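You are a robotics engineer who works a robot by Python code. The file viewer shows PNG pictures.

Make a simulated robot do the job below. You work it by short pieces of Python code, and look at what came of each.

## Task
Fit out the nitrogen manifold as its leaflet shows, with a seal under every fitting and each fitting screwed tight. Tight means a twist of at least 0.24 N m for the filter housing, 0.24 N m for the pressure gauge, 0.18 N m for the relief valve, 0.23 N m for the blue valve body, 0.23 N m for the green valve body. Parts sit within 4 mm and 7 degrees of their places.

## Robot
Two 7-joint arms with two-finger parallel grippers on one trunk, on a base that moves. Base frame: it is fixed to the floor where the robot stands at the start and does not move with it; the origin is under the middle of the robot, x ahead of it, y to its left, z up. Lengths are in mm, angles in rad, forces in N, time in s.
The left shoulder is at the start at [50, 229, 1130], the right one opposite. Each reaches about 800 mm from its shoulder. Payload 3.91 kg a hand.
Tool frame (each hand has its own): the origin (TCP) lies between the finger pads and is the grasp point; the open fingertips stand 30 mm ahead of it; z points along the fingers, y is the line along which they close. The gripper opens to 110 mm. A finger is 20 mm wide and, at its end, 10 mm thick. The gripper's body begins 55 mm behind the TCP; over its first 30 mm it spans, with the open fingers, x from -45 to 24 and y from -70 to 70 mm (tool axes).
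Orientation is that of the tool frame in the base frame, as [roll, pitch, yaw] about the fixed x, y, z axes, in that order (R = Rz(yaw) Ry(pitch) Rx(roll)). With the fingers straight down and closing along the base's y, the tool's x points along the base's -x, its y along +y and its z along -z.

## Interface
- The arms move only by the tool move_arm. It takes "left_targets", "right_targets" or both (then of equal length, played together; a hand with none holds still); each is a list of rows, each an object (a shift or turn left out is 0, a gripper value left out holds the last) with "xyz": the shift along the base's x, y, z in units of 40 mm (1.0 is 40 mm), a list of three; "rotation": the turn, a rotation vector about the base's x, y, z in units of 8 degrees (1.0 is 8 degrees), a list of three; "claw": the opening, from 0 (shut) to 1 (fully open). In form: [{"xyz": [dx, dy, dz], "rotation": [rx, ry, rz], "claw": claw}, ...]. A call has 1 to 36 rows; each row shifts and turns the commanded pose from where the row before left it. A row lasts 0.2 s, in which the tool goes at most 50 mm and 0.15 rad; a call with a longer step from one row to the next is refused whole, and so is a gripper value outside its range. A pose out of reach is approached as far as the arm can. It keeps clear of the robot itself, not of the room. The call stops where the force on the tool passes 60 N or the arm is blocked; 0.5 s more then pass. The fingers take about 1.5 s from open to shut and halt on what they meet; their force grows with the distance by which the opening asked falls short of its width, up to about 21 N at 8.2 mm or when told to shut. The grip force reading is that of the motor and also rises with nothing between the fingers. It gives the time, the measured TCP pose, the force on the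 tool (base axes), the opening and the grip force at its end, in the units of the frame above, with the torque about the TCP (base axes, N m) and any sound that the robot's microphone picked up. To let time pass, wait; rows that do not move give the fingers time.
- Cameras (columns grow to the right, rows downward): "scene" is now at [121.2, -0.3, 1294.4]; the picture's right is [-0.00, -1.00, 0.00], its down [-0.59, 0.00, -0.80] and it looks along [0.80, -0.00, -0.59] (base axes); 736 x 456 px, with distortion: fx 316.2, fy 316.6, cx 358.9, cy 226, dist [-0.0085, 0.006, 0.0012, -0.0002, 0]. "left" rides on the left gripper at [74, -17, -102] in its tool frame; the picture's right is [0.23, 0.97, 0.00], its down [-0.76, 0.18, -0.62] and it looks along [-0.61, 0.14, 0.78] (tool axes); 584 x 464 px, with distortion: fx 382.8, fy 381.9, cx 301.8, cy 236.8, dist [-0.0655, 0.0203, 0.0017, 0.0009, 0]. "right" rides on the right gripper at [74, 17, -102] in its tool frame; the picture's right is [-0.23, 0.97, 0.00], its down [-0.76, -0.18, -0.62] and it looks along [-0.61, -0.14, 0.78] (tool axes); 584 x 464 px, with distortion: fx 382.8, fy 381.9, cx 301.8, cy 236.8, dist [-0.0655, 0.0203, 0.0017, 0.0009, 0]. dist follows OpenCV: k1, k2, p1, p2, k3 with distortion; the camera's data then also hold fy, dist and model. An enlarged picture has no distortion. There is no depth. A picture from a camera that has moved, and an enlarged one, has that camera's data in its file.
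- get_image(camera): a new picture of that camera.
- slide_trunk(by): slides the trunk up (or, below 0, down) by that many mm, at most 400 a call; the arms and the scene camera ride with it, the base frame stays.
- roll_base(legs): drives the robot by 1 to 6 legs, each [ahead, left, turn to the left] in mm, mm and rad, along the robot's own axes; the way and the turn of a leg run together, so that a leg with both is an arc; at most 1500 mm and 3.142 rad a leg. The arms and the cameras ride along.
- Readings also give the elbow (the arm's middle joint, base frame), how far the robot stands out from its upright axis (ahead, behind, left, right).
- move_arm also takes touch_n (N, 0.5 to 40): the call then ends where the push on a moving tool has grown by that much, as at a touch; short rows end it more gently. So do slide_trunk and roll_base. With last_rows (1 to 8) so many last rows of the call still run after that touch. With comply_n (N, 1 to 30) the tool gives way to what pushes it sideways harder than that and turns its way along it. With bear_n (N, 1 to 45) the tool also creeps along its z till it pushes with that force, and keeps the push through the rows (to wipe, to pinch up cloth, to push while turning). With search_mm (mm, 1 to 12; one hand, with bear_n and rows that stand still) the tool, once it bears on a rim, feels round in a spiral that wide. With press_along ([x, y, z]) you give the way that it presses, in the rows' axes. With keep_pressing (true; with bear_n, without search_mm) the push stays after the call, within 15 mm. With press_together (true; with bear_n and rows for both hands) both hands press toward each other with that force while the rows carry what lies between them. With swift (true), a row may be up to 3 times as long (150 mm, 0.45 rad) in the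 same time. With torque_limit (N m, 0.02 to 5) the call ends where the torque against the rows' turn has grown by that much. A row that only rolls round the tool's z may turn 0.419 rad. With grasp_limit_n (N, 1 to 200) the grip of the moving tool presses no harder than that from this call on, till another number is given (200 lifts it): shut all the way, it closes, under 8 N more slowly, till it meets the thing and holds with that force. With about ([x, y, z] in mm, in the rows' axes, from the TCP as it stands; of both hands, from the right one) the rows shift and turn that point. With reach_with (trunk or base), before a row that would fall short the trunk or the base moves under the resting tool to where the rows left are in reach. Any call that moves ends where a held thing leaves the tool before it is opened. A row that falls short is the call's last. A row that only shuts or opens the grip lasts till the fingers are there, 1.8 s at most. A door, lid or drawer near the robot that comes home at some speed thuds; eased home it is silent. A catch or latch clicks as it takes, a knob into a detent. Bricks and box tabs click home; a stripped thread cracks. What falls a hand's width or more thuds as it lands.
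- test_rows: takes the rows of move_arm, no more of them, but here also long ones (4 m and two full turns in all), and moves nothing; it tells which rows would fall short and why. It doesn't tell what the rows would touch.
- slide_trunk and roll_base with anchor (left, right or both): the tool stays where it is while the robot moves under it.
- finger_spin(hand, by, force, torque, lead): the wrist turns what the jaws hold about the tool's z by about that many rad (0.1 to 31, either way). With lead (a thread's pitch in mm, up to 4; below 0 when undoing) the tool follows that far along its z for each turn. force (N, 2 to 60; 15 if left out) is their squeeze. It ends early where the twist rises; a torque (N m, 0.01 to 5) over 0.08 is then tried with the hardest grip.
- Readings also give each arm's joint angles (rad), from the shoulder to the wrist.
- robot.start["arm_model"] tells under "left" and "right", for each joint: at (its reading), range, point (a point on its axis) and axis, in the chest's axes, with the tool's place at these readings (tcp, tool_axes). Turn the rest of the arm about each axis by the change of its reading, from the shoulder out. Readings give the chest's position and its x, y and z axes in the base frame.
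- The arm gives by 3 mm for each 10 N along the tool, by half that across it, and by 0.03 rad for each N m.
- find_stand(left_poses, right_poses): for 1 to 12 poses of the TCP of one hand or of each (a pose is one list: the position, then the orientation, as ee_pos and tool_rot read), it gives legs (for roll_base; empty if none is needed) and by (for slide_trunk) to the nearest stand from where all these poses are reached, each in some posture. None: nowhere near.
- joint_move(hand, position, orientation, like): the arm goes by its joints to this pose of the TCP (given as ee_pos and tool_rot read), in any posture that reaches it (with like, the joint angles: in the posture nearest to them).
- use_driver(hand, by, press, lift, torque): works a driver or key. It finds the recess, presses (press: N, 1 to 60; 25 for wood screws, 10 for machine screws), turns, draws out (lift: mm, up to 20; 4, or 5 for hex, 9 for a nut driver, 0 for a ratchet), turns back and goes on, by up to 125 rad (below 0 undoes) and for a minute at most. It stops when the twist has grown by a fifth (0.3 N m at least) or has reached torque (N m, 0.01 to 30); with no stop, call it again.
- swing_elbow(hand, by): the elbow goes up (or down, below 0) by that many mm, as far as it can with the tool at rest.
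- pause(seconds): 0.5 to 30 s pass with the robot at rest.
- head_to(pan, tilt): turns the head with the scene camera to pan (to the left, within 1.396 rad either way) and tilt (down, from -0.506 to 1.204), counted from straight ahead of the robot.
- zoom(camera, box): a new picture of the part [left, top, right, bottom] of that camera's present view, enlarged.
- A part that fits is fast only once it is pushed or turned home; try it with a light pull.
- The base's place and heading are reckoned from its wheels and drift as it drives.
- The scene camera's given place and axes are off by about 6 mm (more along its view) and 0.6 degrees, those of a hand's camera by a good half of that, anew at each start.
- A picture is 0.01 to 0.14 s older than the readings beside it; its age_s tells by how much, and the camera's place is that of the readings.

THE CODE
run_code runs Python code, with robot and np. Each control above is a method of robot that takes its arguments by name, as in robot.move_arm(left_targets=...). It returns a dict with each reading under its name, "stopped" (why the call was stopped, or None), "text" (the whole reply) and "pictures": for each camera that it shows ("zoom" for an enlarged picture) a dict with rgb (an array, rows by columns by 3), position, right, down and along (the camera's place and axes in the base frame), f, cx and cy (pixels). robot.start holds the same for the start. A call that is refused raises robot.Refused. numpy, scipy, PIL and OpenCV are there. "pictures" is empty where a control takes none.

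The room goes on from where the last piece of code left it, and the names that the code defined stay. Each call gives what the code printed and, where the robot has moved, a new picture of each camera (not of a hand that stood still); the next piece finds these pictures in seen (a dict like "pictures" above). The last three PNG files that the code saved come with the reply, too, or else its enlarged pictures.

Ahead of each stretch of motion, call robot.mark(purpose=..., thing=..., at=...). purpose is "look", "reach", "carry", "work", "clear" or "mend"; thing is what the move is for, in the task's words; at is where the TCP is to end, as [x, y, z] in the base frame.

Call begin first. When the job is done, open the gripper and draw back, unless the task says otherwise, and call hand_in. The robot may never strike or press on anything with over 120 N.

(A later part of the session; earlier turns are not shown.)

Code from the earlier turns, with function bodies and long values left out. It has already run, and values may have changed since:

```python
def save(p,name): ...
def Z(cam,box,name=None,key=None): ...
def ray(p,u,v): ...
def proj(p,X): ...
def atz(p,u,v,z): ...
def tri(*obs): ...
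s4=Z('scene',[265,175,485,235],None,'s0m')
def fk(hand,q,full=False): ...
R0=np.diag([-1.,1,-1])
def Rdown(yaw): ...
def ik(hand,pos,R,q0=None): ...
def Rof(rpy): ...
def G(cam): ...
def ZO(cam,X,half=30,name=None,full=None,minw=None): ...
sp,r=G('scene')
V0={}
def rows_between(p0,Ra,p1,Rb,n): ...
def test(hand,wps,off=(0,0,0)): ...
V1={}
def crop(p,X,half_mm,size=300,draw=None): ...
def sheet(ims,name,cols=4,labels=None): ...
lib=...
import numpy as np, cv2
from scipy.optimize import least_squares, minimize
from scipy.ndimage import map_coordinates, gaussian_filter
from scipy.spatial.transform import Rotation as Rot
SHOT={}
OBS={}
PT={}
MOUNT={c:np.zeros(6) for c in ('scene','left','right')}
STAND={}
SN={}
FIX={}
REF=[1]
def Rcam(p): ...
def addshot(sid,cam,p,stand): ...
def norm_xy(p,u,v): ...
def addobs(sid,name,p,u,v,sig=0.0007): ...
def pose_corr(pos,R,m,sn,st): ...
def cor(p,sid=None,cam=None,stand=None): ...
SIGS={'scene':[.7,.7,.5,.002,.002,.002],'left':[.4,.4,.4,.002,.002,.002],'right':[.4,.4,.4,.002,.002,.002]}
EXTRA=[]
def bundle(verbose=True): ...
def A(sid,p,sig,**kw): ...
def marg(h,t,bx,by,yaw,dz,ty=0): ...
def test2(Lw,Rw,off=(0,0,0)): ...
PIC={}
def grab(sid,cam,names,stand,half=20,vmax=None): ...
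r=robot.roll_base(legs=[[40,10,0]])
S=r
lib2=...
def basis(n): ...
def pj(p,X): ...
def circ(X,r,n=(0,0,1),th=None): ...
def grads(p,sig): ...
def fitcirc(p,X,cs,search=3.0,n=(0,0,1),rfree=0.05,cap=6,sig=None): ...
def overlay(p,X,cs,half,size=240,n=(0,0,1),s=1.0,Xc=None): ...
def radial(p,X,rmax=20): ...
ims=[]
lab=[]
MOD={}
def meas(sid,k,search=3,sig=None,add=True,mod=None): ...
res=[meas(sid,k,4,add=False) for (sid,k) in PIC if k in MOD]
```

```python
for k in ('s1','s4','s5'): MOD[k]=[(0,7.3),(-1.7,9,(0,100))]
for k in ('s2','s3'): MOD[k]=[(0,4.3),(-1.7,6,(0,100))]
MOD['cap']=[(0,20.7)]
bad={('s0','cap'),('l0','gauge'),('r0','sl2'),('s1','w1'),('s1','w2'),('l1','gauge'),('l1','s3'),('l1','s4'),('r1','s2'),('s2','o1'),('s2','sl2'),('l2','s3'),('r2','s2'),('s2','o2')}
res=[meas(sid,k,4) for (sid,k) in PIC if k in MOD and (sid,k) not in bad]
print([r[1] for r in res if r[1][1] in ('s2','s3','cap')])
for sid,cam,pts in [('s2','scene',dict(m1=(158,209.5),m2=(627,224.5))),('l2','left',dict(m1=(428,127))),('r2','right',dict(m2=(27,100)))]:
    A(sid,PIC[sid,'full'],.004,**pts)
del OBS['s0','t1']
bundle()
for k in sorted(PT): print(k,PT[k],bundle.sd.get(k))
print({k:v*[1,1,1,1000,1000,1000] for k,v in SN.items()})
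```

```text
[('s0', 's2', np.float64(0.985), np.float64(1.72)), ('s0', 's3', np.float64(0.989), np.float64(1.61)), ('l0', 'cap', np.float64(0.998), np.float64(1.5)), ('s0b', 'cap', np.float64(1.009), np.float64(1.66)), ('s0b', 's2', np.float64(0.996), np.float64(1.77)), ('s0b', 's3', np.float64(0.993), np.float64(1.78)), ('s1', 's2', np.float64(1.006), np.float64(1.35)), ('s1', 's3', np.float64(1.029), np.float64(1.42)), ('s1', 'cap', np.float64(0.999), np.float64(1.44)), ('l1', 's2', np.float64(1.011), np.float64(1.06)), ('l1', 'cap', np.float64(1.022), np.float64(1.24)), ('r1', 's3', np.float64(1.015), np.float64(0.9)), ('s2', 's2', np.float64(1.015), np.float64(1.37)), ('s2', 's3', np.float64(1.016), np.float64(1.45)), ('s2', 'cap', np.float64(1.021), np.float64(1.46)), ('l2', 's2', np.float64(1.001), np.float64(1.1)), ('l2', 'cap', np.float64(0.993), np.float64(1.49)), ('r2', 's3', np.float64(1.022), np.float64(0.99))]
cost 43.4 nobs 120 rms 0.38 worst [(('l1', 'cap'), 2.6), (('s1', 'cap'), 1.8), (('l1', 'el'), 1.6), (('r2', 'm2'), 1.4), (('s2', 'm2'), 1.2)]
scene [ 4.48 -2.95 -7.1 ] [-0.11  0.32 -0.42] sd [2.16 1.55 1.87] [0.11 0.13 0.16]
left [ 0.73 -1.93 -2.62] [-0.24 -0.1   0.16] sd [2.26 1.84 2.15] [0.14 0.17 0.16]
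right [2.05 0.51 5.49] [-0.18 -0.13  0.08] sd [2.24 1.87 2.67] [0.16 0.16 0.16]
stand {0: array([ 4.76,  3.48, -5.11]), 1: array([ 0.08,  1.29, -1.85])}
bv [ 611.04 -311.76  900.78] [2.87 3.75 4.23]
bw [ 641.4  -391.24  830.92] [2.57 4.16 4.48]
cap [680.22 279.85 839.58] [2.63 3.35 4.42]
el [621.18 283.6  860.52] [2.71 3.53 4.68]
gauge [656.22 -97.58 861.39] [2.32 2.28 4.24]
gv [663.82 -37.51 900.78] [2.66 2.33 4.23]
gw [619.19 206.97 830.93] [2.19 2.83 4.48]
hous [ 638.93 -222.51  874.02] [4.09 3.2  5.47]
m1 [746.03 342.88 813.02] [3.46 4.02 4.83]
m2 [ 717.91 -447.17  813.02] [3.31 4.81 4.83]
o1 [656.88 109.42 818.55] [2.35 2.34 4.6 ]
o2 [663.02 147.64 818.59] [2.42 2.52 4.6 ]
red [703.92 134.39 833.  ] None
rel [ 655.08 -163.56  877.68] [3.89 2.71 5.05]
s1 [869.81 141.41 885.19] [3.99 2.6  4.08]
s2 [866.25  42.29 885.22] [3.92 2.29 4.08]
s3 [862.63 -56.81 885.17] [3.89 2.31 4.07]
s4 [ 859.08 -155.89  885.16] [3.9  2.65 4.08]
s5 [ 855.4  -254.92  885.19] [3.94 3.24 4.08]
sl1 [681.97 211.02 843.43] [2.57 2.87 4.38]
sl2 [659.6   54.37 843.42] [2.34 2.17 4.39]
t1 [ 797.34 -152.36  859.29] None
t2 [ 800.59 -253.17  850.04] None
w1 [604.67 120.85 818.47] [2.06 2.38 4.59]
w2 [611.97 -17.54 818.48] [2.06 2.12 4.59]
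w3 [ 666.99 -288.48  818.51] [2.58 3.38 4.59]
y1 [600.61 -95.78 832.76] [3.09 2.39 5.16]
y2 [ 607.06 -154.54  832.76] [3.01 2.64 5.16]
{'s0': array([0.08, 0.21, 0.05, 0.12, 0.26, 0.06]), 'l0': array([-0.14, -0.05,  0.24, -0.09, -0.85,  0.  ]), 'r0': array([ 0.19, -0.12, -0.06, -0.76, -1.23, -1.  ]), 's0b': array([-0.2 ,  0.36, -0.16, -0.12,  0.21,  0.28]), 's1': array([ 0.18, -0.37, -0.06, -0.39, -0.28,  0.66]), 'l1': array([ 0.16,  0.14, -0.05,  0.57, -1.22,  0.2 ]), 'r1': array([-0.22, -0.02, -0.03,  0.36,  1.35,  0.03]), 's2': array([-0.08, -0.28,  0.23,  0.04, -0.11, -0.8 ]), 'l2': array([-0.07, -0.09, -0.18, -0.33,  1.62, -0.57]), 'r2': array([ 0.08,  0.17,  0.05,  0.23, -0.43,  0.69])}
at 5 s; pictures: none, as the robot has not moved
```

```python
def toolpose(hand,S_=None):
    S_=S_ or S; return np.array(S_[hand+'_ee_pos'],float),Rof(S_[hand+'_tool_rot'])
TC={}
for h,sid in (('left','l2'),('right','r2')):
    p,R=toolpose(h); f=PIC[sid,'full']; TC[h]=(R.T@(f['position']-p),R.T@Rcam(f)); print(h,TC[h][0]); print(np.array2string(TC[h][1],precision=4))
def intool(p,h,m=None):
    q=dict(p); pos,R=pose_corr(TC[h][0],TC[h][1],MOUNT[h] if m is None else m,np.zeros(6),None); q['position']=pos; q['right'],q['down'],q['along']=R.T; return q
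ims=[];FZ={}
for h,sid in (('left','l2'),('right','r2')):
    ft=intool(PIC[sid,'full'],h)
    for sgn in (1,-1):
        z=ZO(h,np.array([0,sgn*57,22.]),20,full=ft); FZ[h,sgn]=z; zt=intool(z,h); im=z['rgb'].copy()
        for x in (-10,0,10):
            for y in (55,65):
                u,v=pj(zt,[x,sgn*y,30]); cv2.circle(im,(int(u),int(v)),3,(255,0,255) if y==55 else (255,255,0),-1)
        for x in (-10,10):
            u,v=pj(zt,[x,sgn*55,10]); cv2.circle(im,(int(u),int(v)),3,(0,255,255),-1)
        ims.append(im)
sheet(ims,'z1.png',2,list(FZ))
```

```text
left [  72.82  -16.51 -102.76]
[[ 0.2263 -0.7629 -0.6056]
 [ 0.9741  0.1748  0.1437]
 [-0.0038 -0.6224  0.7827]]
right [  75.17   16.   -101.99]
[[-0.2292 -0.7609 -0.6071]
 [ 0.9734 -0.1798 -0.1422]
 [-0.0009 -0.6235  0.7818]]
at 5 s; pictures: z1.png
```

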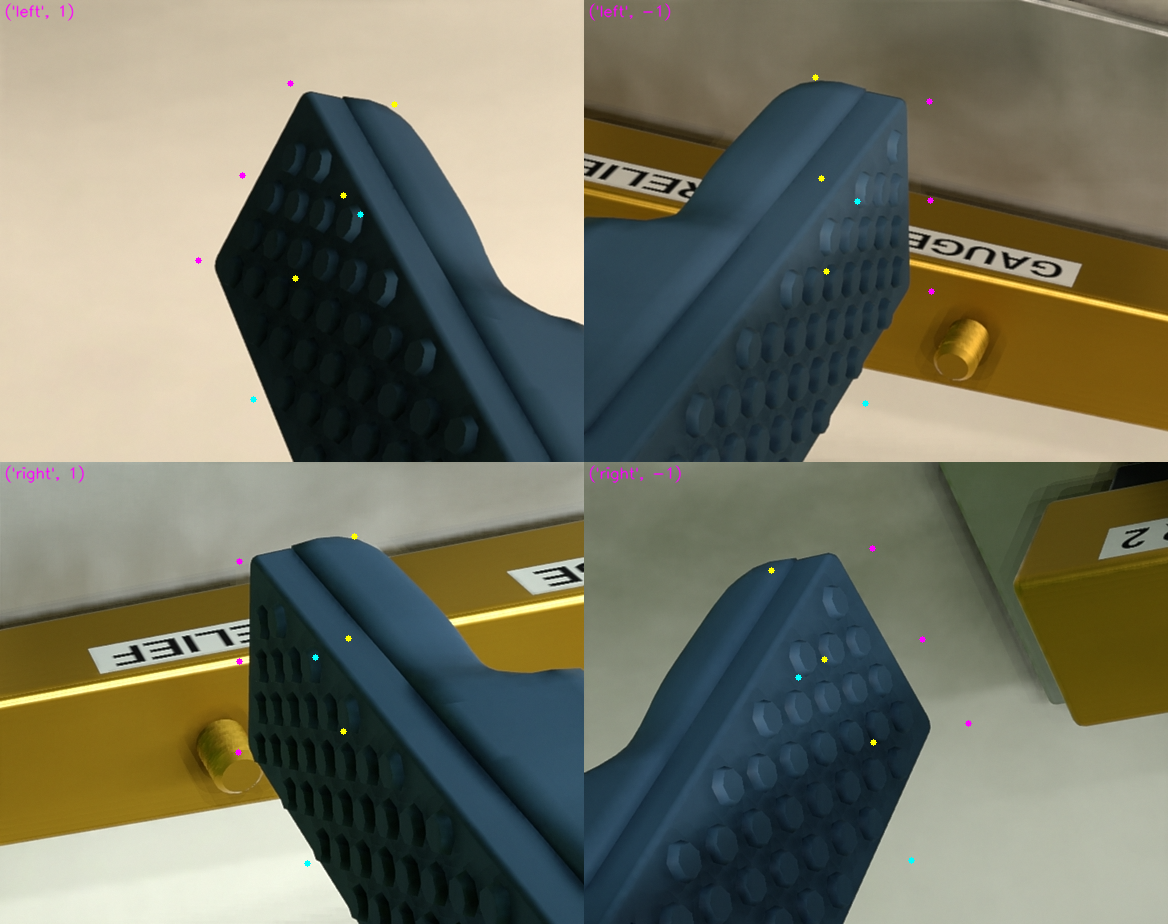

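```python
for h,(a,b) in (('left',('l0','l2')),('right',('r0','r2'))):
    for sid,S_ in ((a,robot.start),(b,S)):
        p,R=toolpose(h,S_); s=SHOT[sid]; print(h,sid,R.T@(s['position']-p),np.array2string((R.T@s['R']).T.ravel(),precision=4))
for h,sid,p,rpy in (('left','l1',[632.8,156.6,1161.9],[-3.138,0.003,3.138]),('right','r1',[694.0,-174.0,1092.6],[-3.142,0,3.138])):
    R=Rof(rpy); s=SHOT[sid]; print(h,sid,R.T@(s['position']-p),np.array2string((R.T@s['R']).T.ravel(),precision=4))
for i in range(2):
    f,r=G('left'); print(f['position'],np.array2string(f['along'],precision=4),r['text'],r['taken'])
for h in ('left','right'):
    f=robot.start['pictures'][h]; print(f['position'],np.array2string(f['along'],precision=4), SHOT[h[0]+'0']['position'])
    f=S['pictures'].get(h) if S['pictures'] else seen[h]; print(f['position'],np.array2string(f['along'],precision=4), SHOT[h[0]+'2']['position'])
```

```text
left l0 [  73.61  -16.42 -100.66] [ 0.2263  0.974  -0.0027 -0.7616  0.1752 -0.6239 -0.6072  0.1433  0.7815]
left l2 [  72.82  -16.51 -102.76] [ 0.2263  0.9741 -0.0038 -0.7629  0.1748 -0.6224 -0.6056  0.1437  0.7827]
right r0 [  75.41   18.5  -100.96] [-0.226   0.9741 -0.001  -0.7611 -0.1772 -0.624  -0.608  -0.1403  0.7814]
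right r2 [  75.17   16.   -101.99] [-0.2292  0.9734 -0.0009 -0.7609 -0.1798 -0.6235 -0.6071 -0.1422  0.7818]
left l1 [  73.94  -17.23 -101.56] [ 0.2277  0.9737 -0.002  -0.7627  0.1771 -0.622  -0.6053  0.1431  0.783 ]
right r1 [  74.27   18.17 -101.49] [-0.2275  0.9738  0.0015 -0.7606 -0.1767 -0.6248 -0.6081 -0.1433  0.7808]
[ 600.7  149.  1264. ] [ 0.6086  0.1381 -0.7814] taken 
[ 600.7  149.  1264. ] [ 0.6086  0.1381 -0.7814] taken 
[ 242.6  139.6 1262.2] [ 0.6071  0.1416 -0.7818] [ 242.6  139.6 1262.2]
[ 600.7  149.  1264. ] [ 0.6086  0.1381 -0.7814] [ 600.7  149.  1264. ]
[ 303.  -156.3 1193.8] [ 0.6064 -0.1411 -0.7826] [ 303.  -156.3 1193.8]
[ 659.  -148.1 1193.5] [ 0.6064 -0.1447 -0.7819] [ 659.  -148.1 1193.5]
at 5 s; pictures: none, as the robot has not moved
```

```python
lib3=r'''
HANDS=('left','right')
def mirror(h): return np.diag([1,1 if h=='left' else -1,1.])
_az=np.radians(13.1); _el=np.arctan2(0.6232,0.7820)
_al=np.array([-np.sin(_el)*np.cos(_az),np.sin(_el)*np.sin(_az),np.cos(_el)]); _ri=np.array([np.sin(_az),np.cos(_az),0]); _dn=np.cross(_al,_ri)
TC={'left':(np.array([74.1,-17.2,-101.7]),np.array([_ri,_dn,_al]).T),'right':(np.array([74.1,17.2,-101.7]),np.array([_ri*[-1,1,1],_dn*[1,-1,1],_al*[1,-1,1]]).T)}
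def rmean(Rs,w=None): return Rot.from_matrix(np.array(Rs)).mean(w).as_matrix()
def fused(h,f=None):
    """tool pose from the tool reading and the camera's reading"""
    f=f or G(h)[0]; p1,R1=toolpose(h); R2=Rcam(f)@TC[h][1].T; R=rmean([R1,R2]); p2=np.array(f['position'])-R@TC[h][0]
    return (p1+p2)/2,R
CMD={}; OPEN={}; LOG=[]
def sync(h):
    CMD[h]=fused(h)
def yawof(R): return np.arctan2(-R[0,1],R[1,1])
def path(p0,R0_,o0,wps,blend=35):
    """dense path through waypoints (x,y,z,yaw or R,opening), corners rounded"""
    Ps=[np.array(p0,float)];Rs=[R0_];Os=[o0]
    for w in wps:
        Ps.append(np.array(w[:3],float)); y=w[3] if len(w)>3 else None
        Rs.append(Rs[-1] if y is None else (Rdown(y) if np.isscalar(y) else y)); Os.append(w[4] if len(w)>4 and w[4] is not None else Os[-1])
    V=[np.r_[Ps[0],0,0,0,Os[0]]]
    for i in range(1,len(Ps)):
        V.append(np.r_[Ps[i],V[-1][3:6]+Rot.from_matrix(Rs[i]@Rs[i-1].T).as_rotvec()*300,Os[i]])
    V=np.array(V); D=[V[0]]
    for i in range(1,len(V)-1):
        la=np.linalg.norm((V[i]-V[i-1])[:3]); lb=np.linalg.norm((V[i+1]-V[i])[:3])
        a=V[i]+(V[i-1]-V[i])*min(.45,blend/max(la,1e-6)); b=V[i]+(V[i+1]-V[i])*min(.45,blend/max(lb,1e-6))
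        for t in np.linspace(0,1,12): D.append((1-t)**2*a+2*t*(1-t)*V[i]+t*t*b)
    D.append(V[-1]); D=np.array(D); d=np.diff(D,axis=0)
    s=np.r_[0,np.cumsum(np.maximum(np.maximum(np.linalg.norm(d[:,:3],axis=1),np.linalg.norm(d[:,3:6],axis=1)),np.abs(d[:,6])*1.5)+1e-9)]
    return D,s,Rs[-1]
def mkrows(h,wps,n=None,step=38,blend=35):
    p0,Ra=CMD[h]; D,s,Rend=path(p0,Ra,OPEN[h],wps,blend); L=s[-1]
    need=int(np.ceil(L/step))+(2 if L>step else 1)
    if n is None: return need
    w=np.minimum(np.minimum(np.arange(1,n+1),np.arange(n,0,-1)),2.6)-0.3; u=np.r_[0,np.cumsum(w)]/w.sum()*L
    Q=np.array([np.interp(u,s,D[:,k]) for k in range(7)]).T; rows=[]; Rp=Ra
    for i in range(1,n+1):
        Rn=Rot.from_rotvec(Q[i,3:6]/300).as_matrix()@Ra if i<n else Rend
        r={'xyz':((Q[i,:3]-Q[i-1,:3])/40).tolist(),'rotation':(Rot.from_matrix(Rn@Rp.T).as_rotvec()/np.radians(8)).tolist()}; Rp=Rn
        if abs(Q[i,6]-Q[i-1,6])>1e-6: r['claw']=float(np.clip(Q[i,6]/110,0,1))
        rows.append(r)
    return rows
def run(rows,quiet=False,**kw):
    global S
    r=robot.move_arm(**{h+'_targets':v for h,v in rows.items()},**kw); S=r
    for h,v in rows.items():
        p,R=CMD[h]
        for w in v:
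            p=p+np.array(w.get('xyz',[0,0,0]))*40; R=Rot.from_rotvec(np.array(w.get('rotation',[0,0,0]))*np.radians(8)).as_matrix()@R
            if 'claw' in w: OPEN[h]=w['claw']*110
        CMD[h]=(p,R); pf,Rf=fused(h)
        if r['stopped'] or 'bear_n' in kw or 'comply_n' in kw or np.linalg.norm(pf-p)>4: CMD[h]=(pf,Rf)
        LOG.append((h,r['t'],p,R,pf,Rf,np.array(r[h+'_joint angles']),np.array(r['chest position'])))
        if not quiet: print(h,'cmd',p,'is',pf,'rot err',Rot.from_matrix(Rf@R.T).as_rotvec()*1000,'yaw',round(yawof(Rf),3),'open',r[h+'_opening'],'grip',r[h+'_gripper_force'],'F',r[h+'_wrist_force'],'T',r[h+'_torque'])
    if not quiet:
        std=('t:','left_','right_','trunk','robot x','stands','chest','head')
        print('t',r['t'],'stopped:',r['stopped'],'|',[l for l in r['text'].split('\n') if not l.startswith(std)])
    return r
def go(left=None,right=None,step=38,blend=35,dry=False,**kw):
    W={h:w for h,w in (('left',left),('right',right)) if w}
    n=max(mkrows(h,w,None,step,blend) for h,w in W.items()); rows={h:mkrows(h,w,n,step,blend) for h,w in W.items()}
    t=robot.test_rows(**{h+'_targets':v for h,v in rows.items()})['text']
    if dry or 'every row is in reach' not in t:
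        print('TEST',n,t); 
        if not dry: raise RuntimeError('not in reach')
        return rows
    return run(rows,**kw)
def shot(sid,h,names,half=20,vmax=None):
    """close-ups from a hand camera, with the fused pose"""
    f,_=G(h); p,R=fused(h,f); f=dict(f); f['position']=p+R@TC[h][0]; f['right'],f['down'],f['along']=(R@TC[h][1]).T; f['cam']=h
    addshot(sid,h,f,REF[0]); SHOT[sid]['tool']=(p,R); SHOT[sid]['open']=S[h+'_opening']; PIC[sid,'full']=f; fc=cor(f,sid); H,W=f['rgb'].shape[:2]; got=[]
    for k in names:
        X=PT[k]
        if (X-fc['position'])@fc['along']<20: continue
        u,v=proj(fc,X)
        if 25<u<W-25 and 20<v<(vmax or 300):
            PIC[sid,k]=ZO(h,X,max(half,1.3*max(c[1] for c in MOD.get(k,[(0,0)]))),full=fc); got.append(k)
    return got
'''
open('lib3.py','w').write(lib3); exec(lib3)
for h in HANDS: sync(h); OPEN[h]=110; print(CMD[h][0],Rot.from_matrix(CMD[h][1]@R0.T).as_rotvec())
SIGS['left']=SIGS['right']=[.5,.5,.5,.0012,.0012,.0012]; SIGS['scene']=[.7,.7,.7,.0015,.0015,.0015]
robot.mark(purpose='reach',thing='white seals',at=[605,121,895])
r=go(left=[(635,128,1000,0,60),(605,121,895,0,48)],right=[(672,-280,1000,0,60),(667,-288,910,0,48)])
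```

```text
[ 674.5   165.23 1161.91] [-0. -0. -0.]
[ 733.56 -165.03 1091.65] [ 0.   -0.   -0.01]
left cmd [605. 121. 895.] is [603.45 125.81 893.9 ] rot err [-4.12  0.3  -2.29] yaw -0.002 open 48.0 grip 0.0 F [0.3, 1.2, 0.2] T [-0.01, 0.0, 0.0]
right cmd [ 667. -288.  910.] is [ 666.01 -286.08  910.3 ] rot err [3.16 2.07 1.48] yaw 0.001 open 48.0 grip 0.0 F [0.9, 0.1, -0.2] T [-0.04, -0.01, 0.0]
t 7.4 stopped: None | ["left joints allow a turn about the tool's z of: [1.745, -4.363]", "right joints allow a turn about the tool's z of: [5.061, -0.698]"]
at 7 s; pictures: scene, right, left
```

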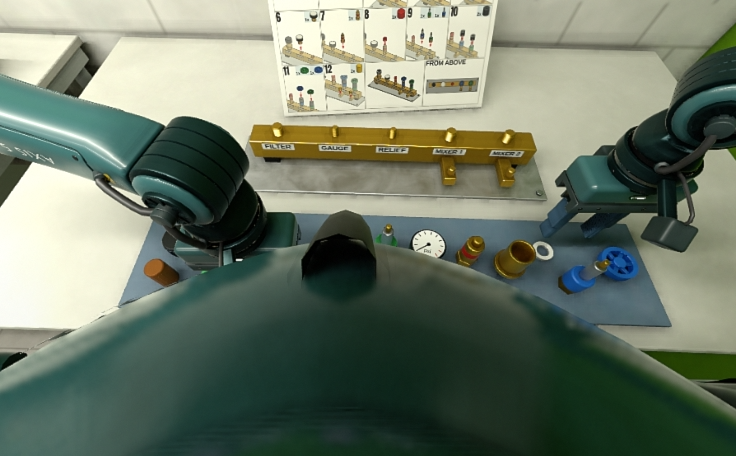

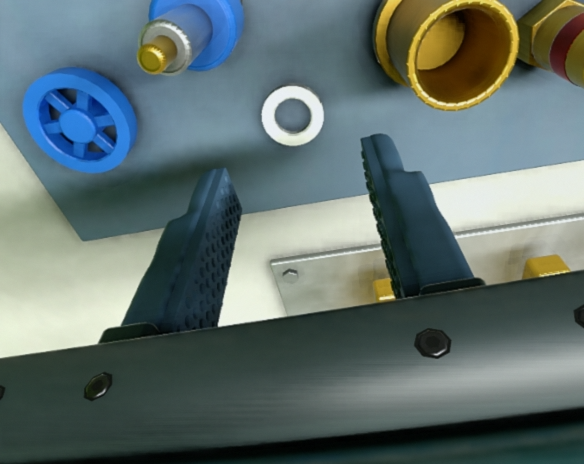

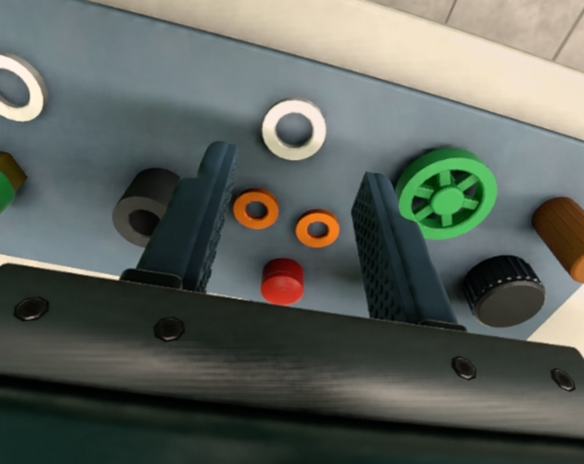

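```python
print(S['text'])
print(shot('l3','left',list(PT))); print(shot('r3','right',list(PT)))
ks=[('l3',k) for k in ('w1','o1','o2','gw','cap')]+[('r3',k) for k in ('w3','bw')]
res=[meas(s,k,7) for s,k in ks]
sheet([r[0] for r in res],'z1.png',7,['%s %s %.3f'%r[1][:3] for r in res])
ims=[];FZ2={}
for h,sid in (('left','l3'),('right','r3')):
    ft=intool(PIC[sid,'full'],h)
    for sgn in (1,-1):
        z=ZO(h,np.array([0,sgn*26,26.]),14,full=ft); FZ2[h,sgn]=z; zt=intool(z,h); im=z['rgb'].copy()
        for x in (-10,0,10):
            u,v=pj(zt,[x,sgn*24,30]); cv2.circle(im,(int(u),int(v)),2,(255,0,255),-1)
        ims.append(im)
sheet(ims,'z2.png',2,list(FZ2))
```

```text
t: 7.4
left_ee_pos: [604.0, 125.1, 893.3]
left_tool_rot: [-3.138, -0.001, 3.138]
left_wrist_force: [0.3, 1.2, 0.2]
left_torque: [-0.01, 0.0, 0.0]
left_opening: 48.0
left_gripper_force: 0.0
left_joint angles: [1.562, 0.675, -1.772, 2.498, -1.744, 1.449, -1.306]
left_elbow: [662.2, 418.1, 1122.0]
right_ee_pos: [666.5, -287.2, 910.2]
right_tool_rot: [3.138, -0.002, -3.14]
right_wrist_force: [0.9, 0.1, -0.2]
right_torque: [-0.04, -0.01, 0.0]
right_opening: 48.0
right_gripper_force: 0.0
right_joint angles: [1.347, 1.393, -1.454, 2.349, -1.669, 1.524, -2.192]
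right_elbow: [476.2, -517.7, 1118.2]
left joints allow a turn about the tool's z of: [1.745, -4.363]
right joints allow a turn about the tool's z of: [5.061, -0.698]
trunk travel left (down, up): [-350.0, 153.0]
robot x, y, heading: [356.8, 10.1, -0.004]
stands out: [366.0, 295.0, 471.0, 593.0]
chest position: [358.0, 12.0, 1129.1]
chest axes: [[1.0, -0.0056, 0.0], [0.0056, 1.0, -0.0001], [0.0, 0.0001, 1.0]]
head pan, tilt: [-0.002, 1.051]
['w1', 'o1', 'o2', 'gw', 'sl2', 'red']
['w3', 'bw', 'bv', 'm2', 'hous']
Traceback (most recent call last):
  File "code25", line 4, in <module>
    res=[meas(s,k,7) for s,k in ks]
         ~~~~^^^^^^^
  File "code20", line 10, in meas
    p=cor(PIC[sid,k],sid); mod=mod or MOD[k]; X,s,sc=fitcirc(p,PT[k],mod,search)
          ~~~^^^^^^^
KeyError: ('l3', 'cap')
at 7 s; pictures: 298_zoom.png, 299_zoom.png, 300_zoom.png
```

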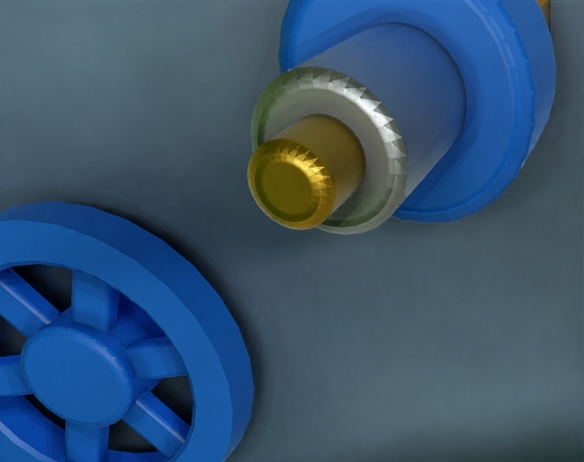

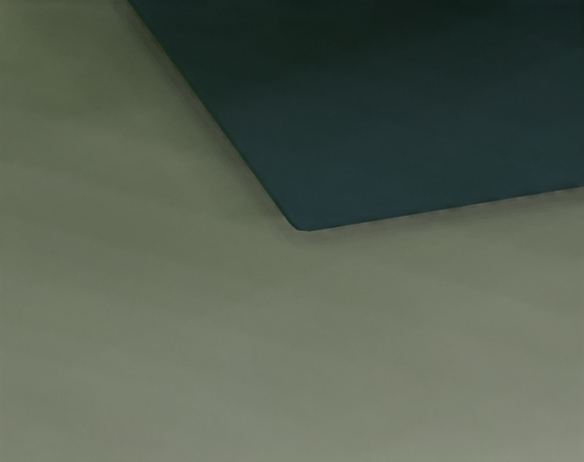

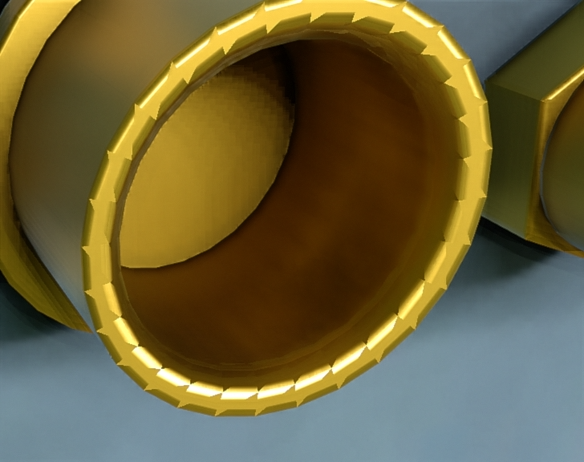

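```python
ks=[('l3',k) for k in ('w1','o1','o2','gw','sl2')]+[('r3',k) for k in ('w3','bw')]
res=[meas(s,k,7) for s,k in ks]
sheet([r[0] for r in res],'z1.png',7,['%s %s %.3f'%r[1][:3] for r in res])
ims=[];FZ2={}
for h,sid in (('left','l3'),('right','r3')):
    ft=intool(PIC[sid,'full'],h)
    for sgn in (1,-1):
        z=ZO(h,np.array([0,sgn*26,26.]),14,full=ft); FZ2[h,sgn]=z; zt=intool(z,h); im=z['rgb'].copy()
        for x in (-10,0,10):
            u,v=pj(zt,[x,sgn*24,30]); cv2.circle(im,(int(u),int(v)),2,(255,0,255),-1)
        ims.append(im)
sheet(ims,'z2.png',2,list(FZ2))
addobs('r3','m2',PIC['r3','m2'],299,232,.001)
bundle()
for k in ('w1','w3','s1','s5','m2'): print(k,PT[k],bundle.sd.get(k))
```

```text
cost 56.5 nobs 128 rms 0.38 worst [(('l1', 'cap'), 3.1), (('s1', 'cap'), 1.8), (('l1', 'el'), 1.5), (('s2', 'm2'), 1.4), (('r2', 'm2'), 1.2)]
scene [ 3.89 -2.3  -7.4 ] [-0.09  0.33 -0.35] sd [2.09 1.6  1.9 ] [0.1  0.11 0.13]
left [ 0.63 -0.3  -2.29] [-0.2   0.02  0.31] sd [2.03 1.63 1.97] [0.1  0.14 0.12]
right [1.52 0.27 6.73] [-0.23 -0.15  0.16] sd [2.04 1.63 1.99] [0.13 0.14 0.12]
stand {0: array([ 1.82,  3.26, -4.11]), 1: array([-0.42,  1.08, -1.13])}
w1 [605.18 122.47 814.89] [1.76 2.03 1.98]
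w3 [ 667.67 -289.98  814.93] [1.82 2.1  1.98]
s1 [872.56 143.05 882.18] [1.99 2.18 2.06]
s5 [ 857.51 -256.34  882.16] [1.97 2.22 2.06]
m2 [ 719.61 -449.92  809.39] [2.23 2.62 2.43]
at 7 s; pictures: z1.png, z2.png
```

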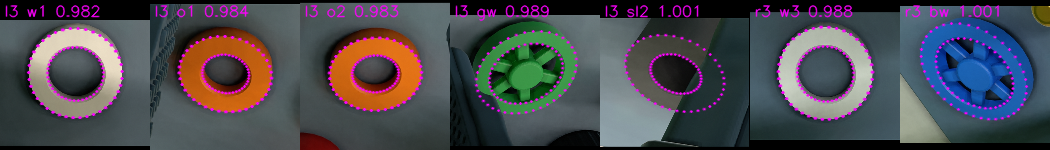

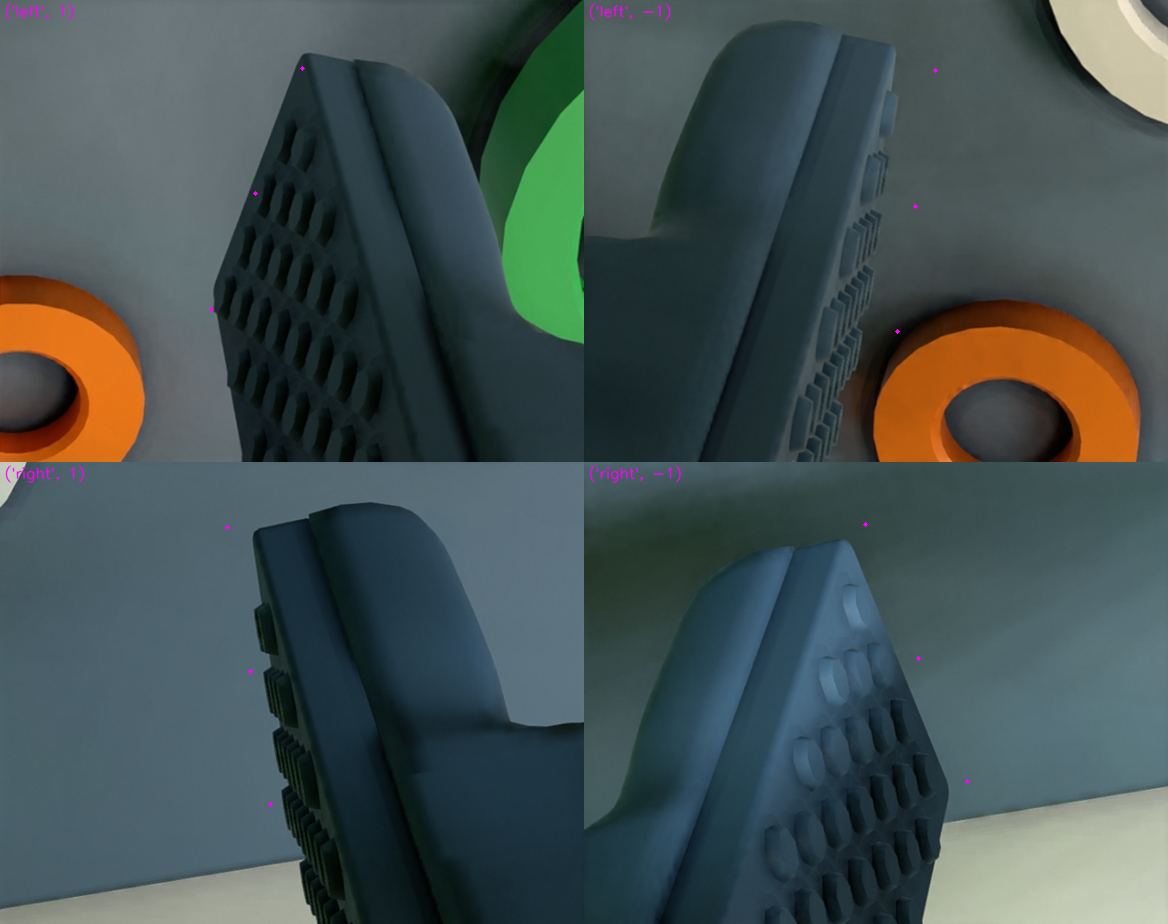

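```python
lib=lib.replace("pts=sorted({n for _,n in OBS})","pts=sorted({n for _,n in OBS}|set(FIX))")
exec(lib[lib.index('def bundle'):])
FO=[]
def fo(h,z,o,sgn,sx,u,v): FO.append((h,norm_xy(z,u,v),o,sgn,sx))
for (h,sgn),a,b in [(('left',1),(305,90),(213,264)),(('left',-1),(322,98),(326,288)),(('right',1),(251,94),(249,288)),(('right',-1),(251,90),(348,265))]:
    fo(h,FZ[h,sgn],110.1,sgn,1,*a); fo(h,FZ[h,sgn],110.1,sgn,-1,*b)
fo('left',FZ2['left',1],48,1,1,303,52); fo('left',FZ2['left',1],48,1,-1,213,288); fo('left',FZ2['left',-1],48,-1,1,313,45)
fo('right',FZ2['right',1],48,1,1,252,68); fo('right',FZ2['right',-1],48,-1,1,265,76); fo('right',FZ2['right',-1],48,-1,-1,365,324)
PT['fing']=np.array([10,1.,30]); FIX['fing']=(np.array([10,1.,30]),np.array([.4,1,.3]))
def fingres(m,X):
    w,dl,zt=X['fing']; out=[]; cp={h:pose_corr(*TC[h],m[h],np.zeros(6),None) for h in HANDS}
    for h,xy,o,sgn,sx in FO:
        c=cp[h][1].T@(np.array([sx*w,sgn*(o/2+dl),zt])-cp[h][0]); out.append((c[:2]/c[2]-xy)/0.0012)
    return np.concatenate(out)
EXTRA[:]=[fingres]
OBS.pop(('l1','cap')); OBS.pop(('s1','cap'))
bundle(); print(fingres(MOUNT,PT))
for k in sorted(PT): print(k,PT[k],bundle.sd.get(k))
```

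```text
cost 53.2 nobs 126 rms 0.33 worst [(('l1', 'el'), 1.4), (('s2', 'm2'), 1.4), (('r2', 'm2'), 1.2), (('r1', 'm2'), 1.2), (('l0', 'sl1'), 0.8)]
scene [ 2.89 -2.02 -6.05] [-0.11  0.36 -0.36] sd [0.71 0.92 0.7 ] [0.09 0.07 0.06]
left [ 1.49 -0.51 -0.5 ] [-0.17  0.02  0.29] sd [0.27 0.32 0.52] [0.09 0.09 0.05]
right [ 1.82 -0.52  8.06] [-0.27 -0.12  0.14] sd [0.27 0.35 0.49] [0.11 0.1  0.05]
stand {0: array([ 1.4 ,  3.54, -4.54]), 1: array([-0.41,  1.26, -1.37])}
[-0.01 -0.31  0.13 -0.08  0.4   0.75  0.15 -0.35 -0.05  0.29 -0.23 -1.   -0.38  0.03  0.1  -0.72 -0.17 -0.6  -0.09  0.68 -0.25 -0.05  0.36 -0.04 -0.44 -0.21
  0.44  1.62]
bv [ 611.89 -313.22  895.85] [1.86 1.37 1.74]
bw [ 642.43 -393.34  825.44] [0.54 0.62 0.72]
cap [682.19 283.84 834.11] [0.6  0.61 0.78]
el [622.63 287.68 855.4 ] [1.58 1.3  2.12]
fing [ 9.74  0.92 29.96] [0.06 0.14 0.3 ]
gauge [657.68 -97.05 856.15] [0.5  0.36 0.75]
gv [665.56 -36.54 895.85] [1.35 1.01 1.74]
gw [620.5  210.36 825.44] [0.51 0.51 0.72]
hous [ 640.22 -223.2   868.74] [3.44 1.4  3.66]
m1 [748.7  347.62 807.35] [1.5  1.3  1.54]
m2 [ 720.5  -449.93  807.35] [1.11 1.48 1.54]
o1 [658.53 111.88 812.92] [0.51 0.42 0.75]
o2 [664.76 150.43 812.96] [0.52 0.46 0.75]
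red [703.92 134.39 833.  ] None
rel [ 656.55 -163.67  872.5 ] [3.17 0.94 3.04]
s1 [873.53 143.99 880.14] [0.75 0.49 0.79]
s2 [869.77  43.98 880.19] [0.7  0.44 0.78]
s3 [865.99 -56.05 880.18] [0.68 0.42 0.78]
s4 [ 862.37 -156.08  880.12] [0.7  0.44 0.79]
s5 [ 858.58 -256.05  880.14] [0.73 0.55 0.79]
sl1 [683.99 214.42 838.  ] [0.54 0.51 0.73]
sl2 [661.29  56.28 838.  ] [0.47 0.39 0.72]
t1 [ 797.34 -152.36  859.29] None
t2 [ 800.59 -253.17  850.04] None
w1 [605.74 123.38 812.95] [0.47 0.42 0.74]
w2 [612.96 -16.22 812.95] [0.48 0.38 0.74]
w3 [ 668.32 -289.64  812.99] [0.51 0.48 0.72]
y1 [601.56 -95.2  827.2 ] [2.44 0.83 2.69]
y2 [ 608.04 -154.52  827.2 ] [2.27 0.87 2.69]
at 7 s; pictures: none, as the robot has not moved
```

```python
def scan_dz(sid,k,r,zs,arc=(0,70),X=None):
    p=cor(PIC[sid,k],sid); X=fitcirc(p,PT[k],MOD[k],1.5)[0] if X is None else X; gx,gy=grads(p,1.2); g=np.sqrt((gx**2+gy**2).sum(2))
    a,b,n=basis((0,0,1)); v=p['position']-X; th=np.arctan2(v@b,v@a)+np.radians(arc[0]+np.linspace(-arc[1],arc[1],60)); out=[]
    for z in zs:
        uv=pj(p,circ(X+[0,0,z],r,th=th)); out.append(np.mean(np.log1p(map_coordinates(g,[uv[:,1],uv[:,0]],order=1)/6)))
    out=np.array(out); return [(round(float(zs[i]),2),round(float(out[i]),2)) for i in range(2,len(zs)-2) if out[i]==out[max(0,i-5):i+6].max() and out[i]>.7*out.max()]
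for sid,k,rr in [('s0b','w1',15.85),('l0','w1',15.85),('s0b','o1',12.87),('l3','o1',12.87)]: print(sid,k,scan_dz(sid,k,rr,np.arange(-9,-2,.05)))
for sid,k,rr in [('s2','s1',9),('s2','s4',9),('r2','s5',9),('s2','s2',6),('s0b','s3',6)]: print(sid,k,scan_dz(sid,k,rr,np.arange(-22,-10,.05)))
print(scan_dz('s0b','sl2',16.8,np.arange(-35,-20,.05)))
robot.mark(purpose='reach',thing='white seals',at=[605.7,123.4,839])
r=go(left=[(605.2,125.3,839.5,0)],right=[(668.3,-289.6,839.3,0)],step=25)
```

```text
s0b w1 [(-5.15, 1.05)]
l0 w1 [(-5.15, 0.99)]
s0b o1 [(-4.9, 1.91)]
l3 o1 [(-5.1, 1.33)]
s2 s1 [(-17.2, 1.73)]
s2 s4 [(-17.25, 1.61)]
r2 s5 [(-17.1, 1.76)]
s2 s2 [(-17.2, 1.63)]
s0b s3 [(-17.3, 1.72), (-15.65, 1.25), (-14.4, 1.21), (-11.5, 1.2)]
[(-30.05, 1.98)]
left cmd [605.2 125.3 839.5] is [606.72 122.12 842.79] rot err [ 5.17 -1.21 -1.17] yaw -0.001 open 48.0 grip 0.0 F [-0.1, -0.2, 0.4] T [0.01, -0.01, -0.04]
right cmd [ 668.3 -289.6  839.3] is [ 669.09 -288.52  838.67] rot err [2.34 1.54 1.63] yaw 0.002 open 48.0 grip 0.1 F [0.0, 1.3, 0.2] T [-0.01, -0.01, -0.01]
t 8.9 stopped: None | ["left joints allow a turn about the tool's z of: [1.745, -4.538]", "right joints allow a turn about the tool's z of: [5.061, -0.698]"]
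at 9 s; pictures: scene, right, left
```

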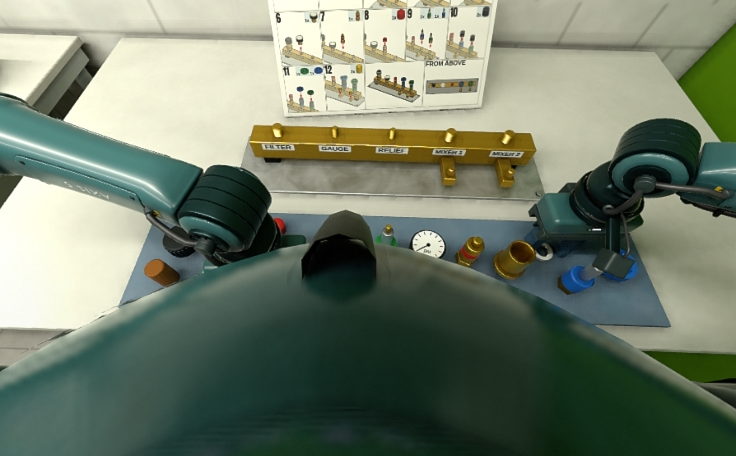

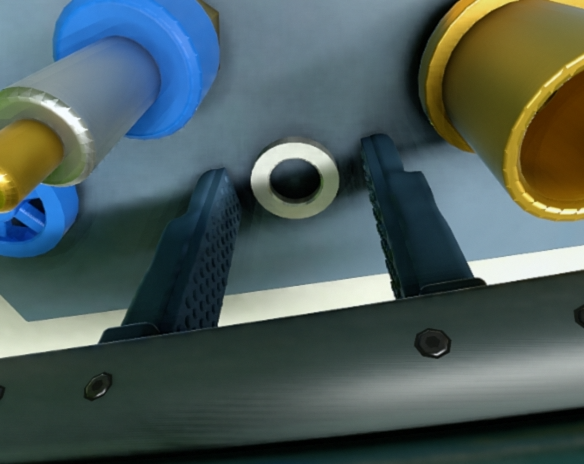

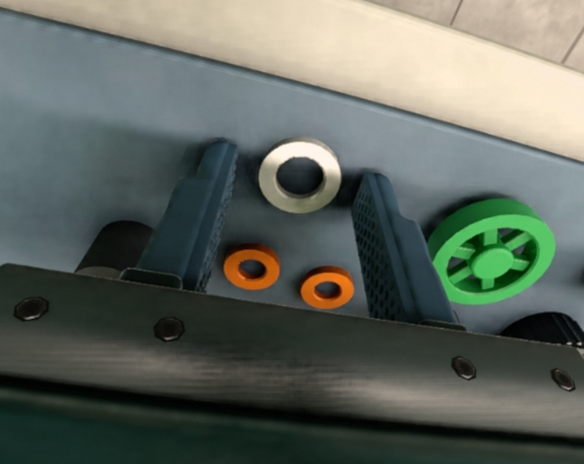

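```python
CMD['left']=(np.array([606.75,120.5,840.6]),CMD['left'][1])
lib3=lib3.replace(" or np.linalg.norm(pf-p)>4","")
exec(lib3[lib3.index('def run('):lib3.index('def go(')])
print(shot('l4','left',['w1','o1','o2','gw']),shot('r4','right',['w3','hous']))
ks=[('l4',k) for k in ('w1','o1','o2','gw')]+[('r4','w3')]+[('l3',k) for k in ('w1','o1','o2')]+[('r3','w3')]
res=[meas(s,k,3) for s,k in ks]
bundle()
res=[meas(s,k,2) for s,k in ks]
sheet([r[0] for r in res],'z1.png',5,['%s %s %.3f'%r[1][:3] for r in res])
def rel(sid,k):
    p,R=SHOT[sid]['tool']; return R.T@(PT[k]-p-SN[sid][:3])
print(PT['w1'],PT['w3'],rel('l4','w1'),rel('r4','w3'),SN['l4']*[1,1,1,1e3,1e3,1e3],SN['r4']*[1,1,1,1e3,1e3,1e3])
print(S['text'])
```

```text
['w1', 'o1', 'o2', 'gw'] ['w3']
cost 59.6 nobs 131 rms 0.34 worst [(('l1', 'el'), 1.4), (('s2', 'm2'), 1.4), (('r2', 'm2'), 1.3), (('r1', 'm2'), 1.2), (('l0', 'sl1'), 0.8)]
scene [ 3.11 -2.11 -5.94] [-0.1   0.34 -0.38] sd [0.69 0.9  0.68] [0.09 0.07 0.06]
left [ 1.55 -0.48 -0.5 ] [-0.16  0.    0.28] sd [0.26 0.31 0.52] [0.08 0.09 0.05]
right [ 1.76 -0.55  7.99] [-0.29 -0.1   0.13] sd [0.26 0.33 0.49] [0.1  0.09 0.05]
stand {0: array([ 1.8 ,  3.26, -4.28]), 1: array([-0.36,  0.98, -1.02])}
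[605.73 123.08 813.52] [ 668.49 -289.44  813.55] [ 1.14  0.66 28.72] [ 0.22 -0.97 24.93] [ 0.11  0.15 -0.55  0.49  0.55 -0.91] [-0.34 -0.01 -0.2   0.02  0.32 -0.04]
t: 8.9
left_ee_pos: [607.8, 121.5, 843.1]
left_tool_rot: [3.136, 0.0, 3.141]
left_wrist_force: [-0.1, -0.2, 0.4]
left_torque: [0.01, -0.01, -0.04]
left_opening: 48.0
left_gripper_force: 0.0
left_joint angles: [1.45, 0.641, -1.895, 2.424, -1.939, 1.396, -1.306]
left_elbow: [666.7, 407.9, 1095.3]
right_ee_pos: [669.3, -289.3, 837.9]
right_tool_rot: [3.138, -0.002, -3.14]
right_wrist_force: [0.0, 1.3, 0.2]
right_torque: [-0.01, -0.01, -0.01]
right_opening: 48.0
right_gripper_force: 0.1
right_joint angles: [1.234, 1.353, -1.604, 2.278, -1.864, 1.346, -2.19]
right_elbow: [487.6, -516.0, 1100.6]
left joints allow a turn about the tool's z of: [1.745, -4.538]
right joints allow a turn about the tool's z of: [5.061, -0.698]
trunk travel left (down, up): [-350.0, 153.0]
robot x, y, heading: [356.8, 10.1, -0.004]
stands out: [373.0, 295.0, 465.0, 589.0]
chest position: [357.5, 11.8, 1129.7]
chest axes: [[1.0, -0.0056, -0.0001], [0.0056, 1.0, 0.0], [0.0001, 0.0, 1.0]]
head pan, tilt: [-0.002, 1.051]
at 9 s; pictures: z1.png
```

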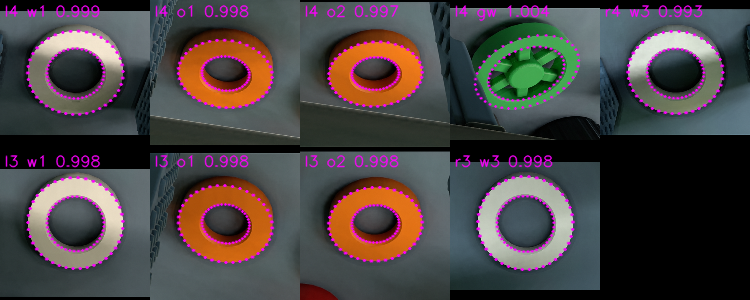

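```python
f=cor(PIC['s2','full'],'s2'); f0=cor(sp,'s0')
print('leaflet bottom',tri((f,483,106),(f0,436.5,183)),atz(f,283,116,806))
print('leaflet top',tri((f0,436,86),(f0,436,86.001))[0] if 0 else '', 'mid',tri((f,418,58),(f0,397,153.5)))
def shift(h,d,yaw=None,op=None):
    p,R=CMD[h]; return (*(p+np.array(d,float)),R if yaw is None else yaw,op)
def claw(hands,mm,**kw):
    return run({h:[{'claw':float((mm[h] if isinstance(mm,dict) else mm)/110)}] for h in hands},**kw)
robot.mark(purpose='reach',thing='white seals',at=[605.7,123.1,839.5])
rows={'left':[{'xyz':[-0.9/40,0.7/40,-3.0/40],'claw':40/110},{'claw':0}],'right':[{'claw':40/110},{'claw':0}]}
r=run(rows,grasp_limit_n=12)
HM={}
def held(h,mod,X0,half=22,search=4,n=(0,0,-1),rfree=.05,size=300):
    """a held part's feature in the tool frame; depth from the scale"""
    f,_=G(h); ft=intool(f,h); z=intool(ZO(h,np.array(X0,float),half,full=ft),h); z['rgb']=np.ascontiguousarray(z['rgb'])
    X,s,sc=fitcirc(z,X0,mod,search,n=n,rfree=rfree); Xs=z['position']+(X-z['position'])/s
    return Xs,X,s,overlay(z,X,mod,half,size,n=n,s=s),z
ims=[]
for h,k in (('left','w1'),('right','w3')):
    Xs,X,s,im,z=held(h,MOD[k],[0,0,25.5]); print(h,Xs,X,s); ims.append(im)
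sheet(ims,'z1.png',2)
```

```text
leaflet bottom (array([1006.26, -261.25,  812.92]), [1.22, 1.22]) [982.12 160.27 806.  ]
leaflet top  mid (array([1075.37, -128.04,  878.45]), [8.44, 8.44])
left cmd [605.85 121.2  837.6 ] is [605.38 123.08 838.48] rot err [ 0.89 -0.88  4.4 ] yaw 0.003 open 31.1 grip 12.3 F [-0.2, -0.7, 0.5] T [0.04, 0.03, 0.03]
right cmd [ 668.3 -289.6  839.3] is [ 668.43 -289.06  838.21] rot err [3.2  1.62 2.01] yaw 0.002 open 31.2 grip 12.7 F [0.6, -0.5, 0.3] T [0.0, -0.01, 0.01]
t 10.4 stopped: None | ["left joints allow a turn about the tool's z of: [1.92, -4.538]", "right joints allow a turn about the tool's z of: [5.061, -0.698]"]
left [-0.65 -0.05 25.75] [-0.35 -0.12 25.25] 0.9960370529070178
right [-0.77 -0.05 25.73] [-0.45  0.04 25.16] 0.9953044025415886
at 10 s; pictures: scene, right, left, z1.png
```

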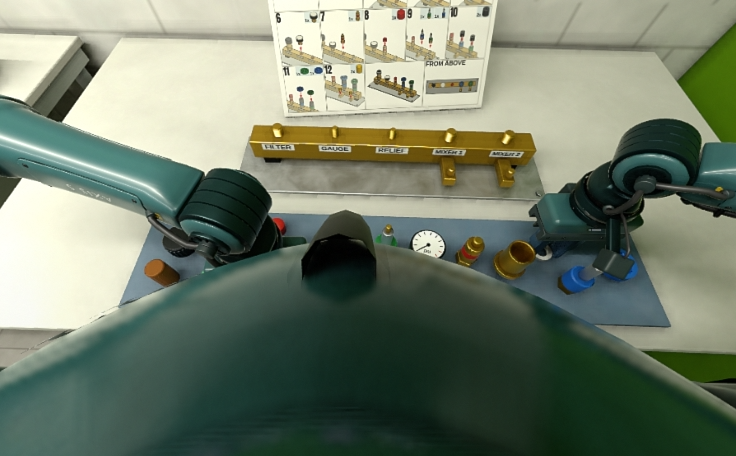

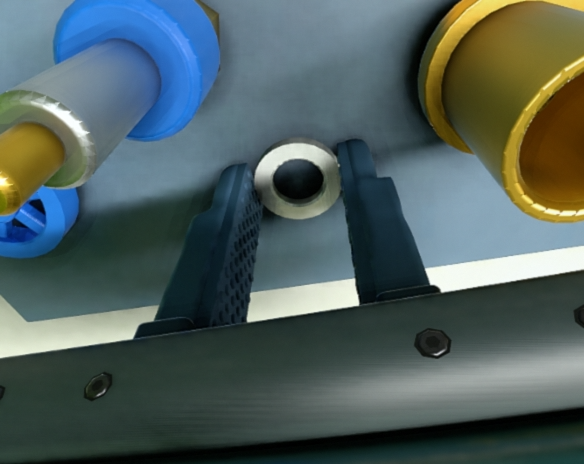

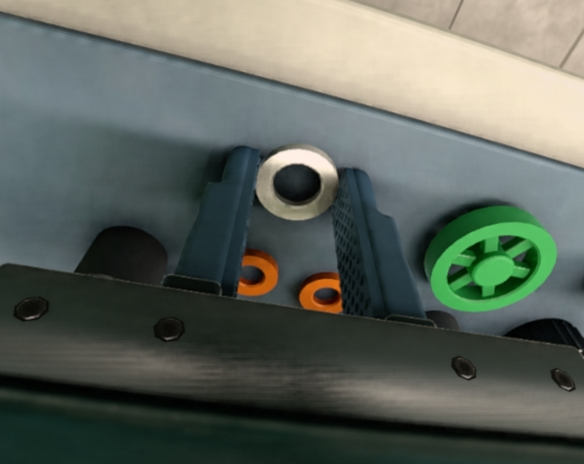

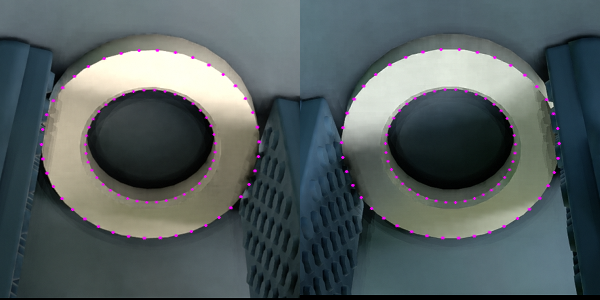

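```python
for k in ('w1','w3'): pass
print(PT['s1'],PT['s5'])
robot.mark(purpose='carry',thing='white seals to the FILTER and MIXER 2 studs',at=[873,143.5,917])
cl,cr=CMD['left'][0],CMD['right'][0]
r=go(left=[(cl[0]+5,cl[1],895,0),(800,138,940,0),(873,143,940,0),(873,143.5,917,0)],right=[(cr[0]+3,cr[1],895,0),(800,-268,940,0),(858,-256.3,940,0),(858,-256.3,917,0)])
print(shot('l5','left',['s1','s2'],half=24),shot('r5','right',['s5','s4','t2'],half=24))
ims=[]
for h,sid,k in (('left','l5','s1'),('right','r5','s5')):
    p=cor(PIC[sid,k],sid); ims.append(overlay(p,PT[k],[(0,7.3),(-17.2,9)],26,500,Xc=PT[k]+[0,0,-3]))
sheet(ims,'z1.png',2)
```

```text
[873.12 143.8  880.71] [ 858.43 -255.74  880.7 ]
left cmd [873.  143.5 917. ] is [870.2  143.87 916.44] rot err [-4.07  0.57  2.12] yaw 0.002 open 31.1 grip 11.9 F [-0.2, 0.2, 0.2] T [-0.01, 0.01, -0.04]
right cmd [ 858.  -256.3  917. ] is [ 859.3  -254.3   919.35] rot err [3.23 0.67 3.52] yaw 0.004 open 30.8 grip 12.0 F [-0.3, 0.1, -0.4] T [0.04, -0.01, 0.0]
t 13.0 stopped: None | ["left joints allow a turn about the tool's z of: [0.698, -5.236]", "right joints allow a turn about the tool's z of: [5.411, -0.524]"]
['s1', 's2'] ['s5', 's4']
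at 13 s; pictures: scene, right, left, z1.png
```

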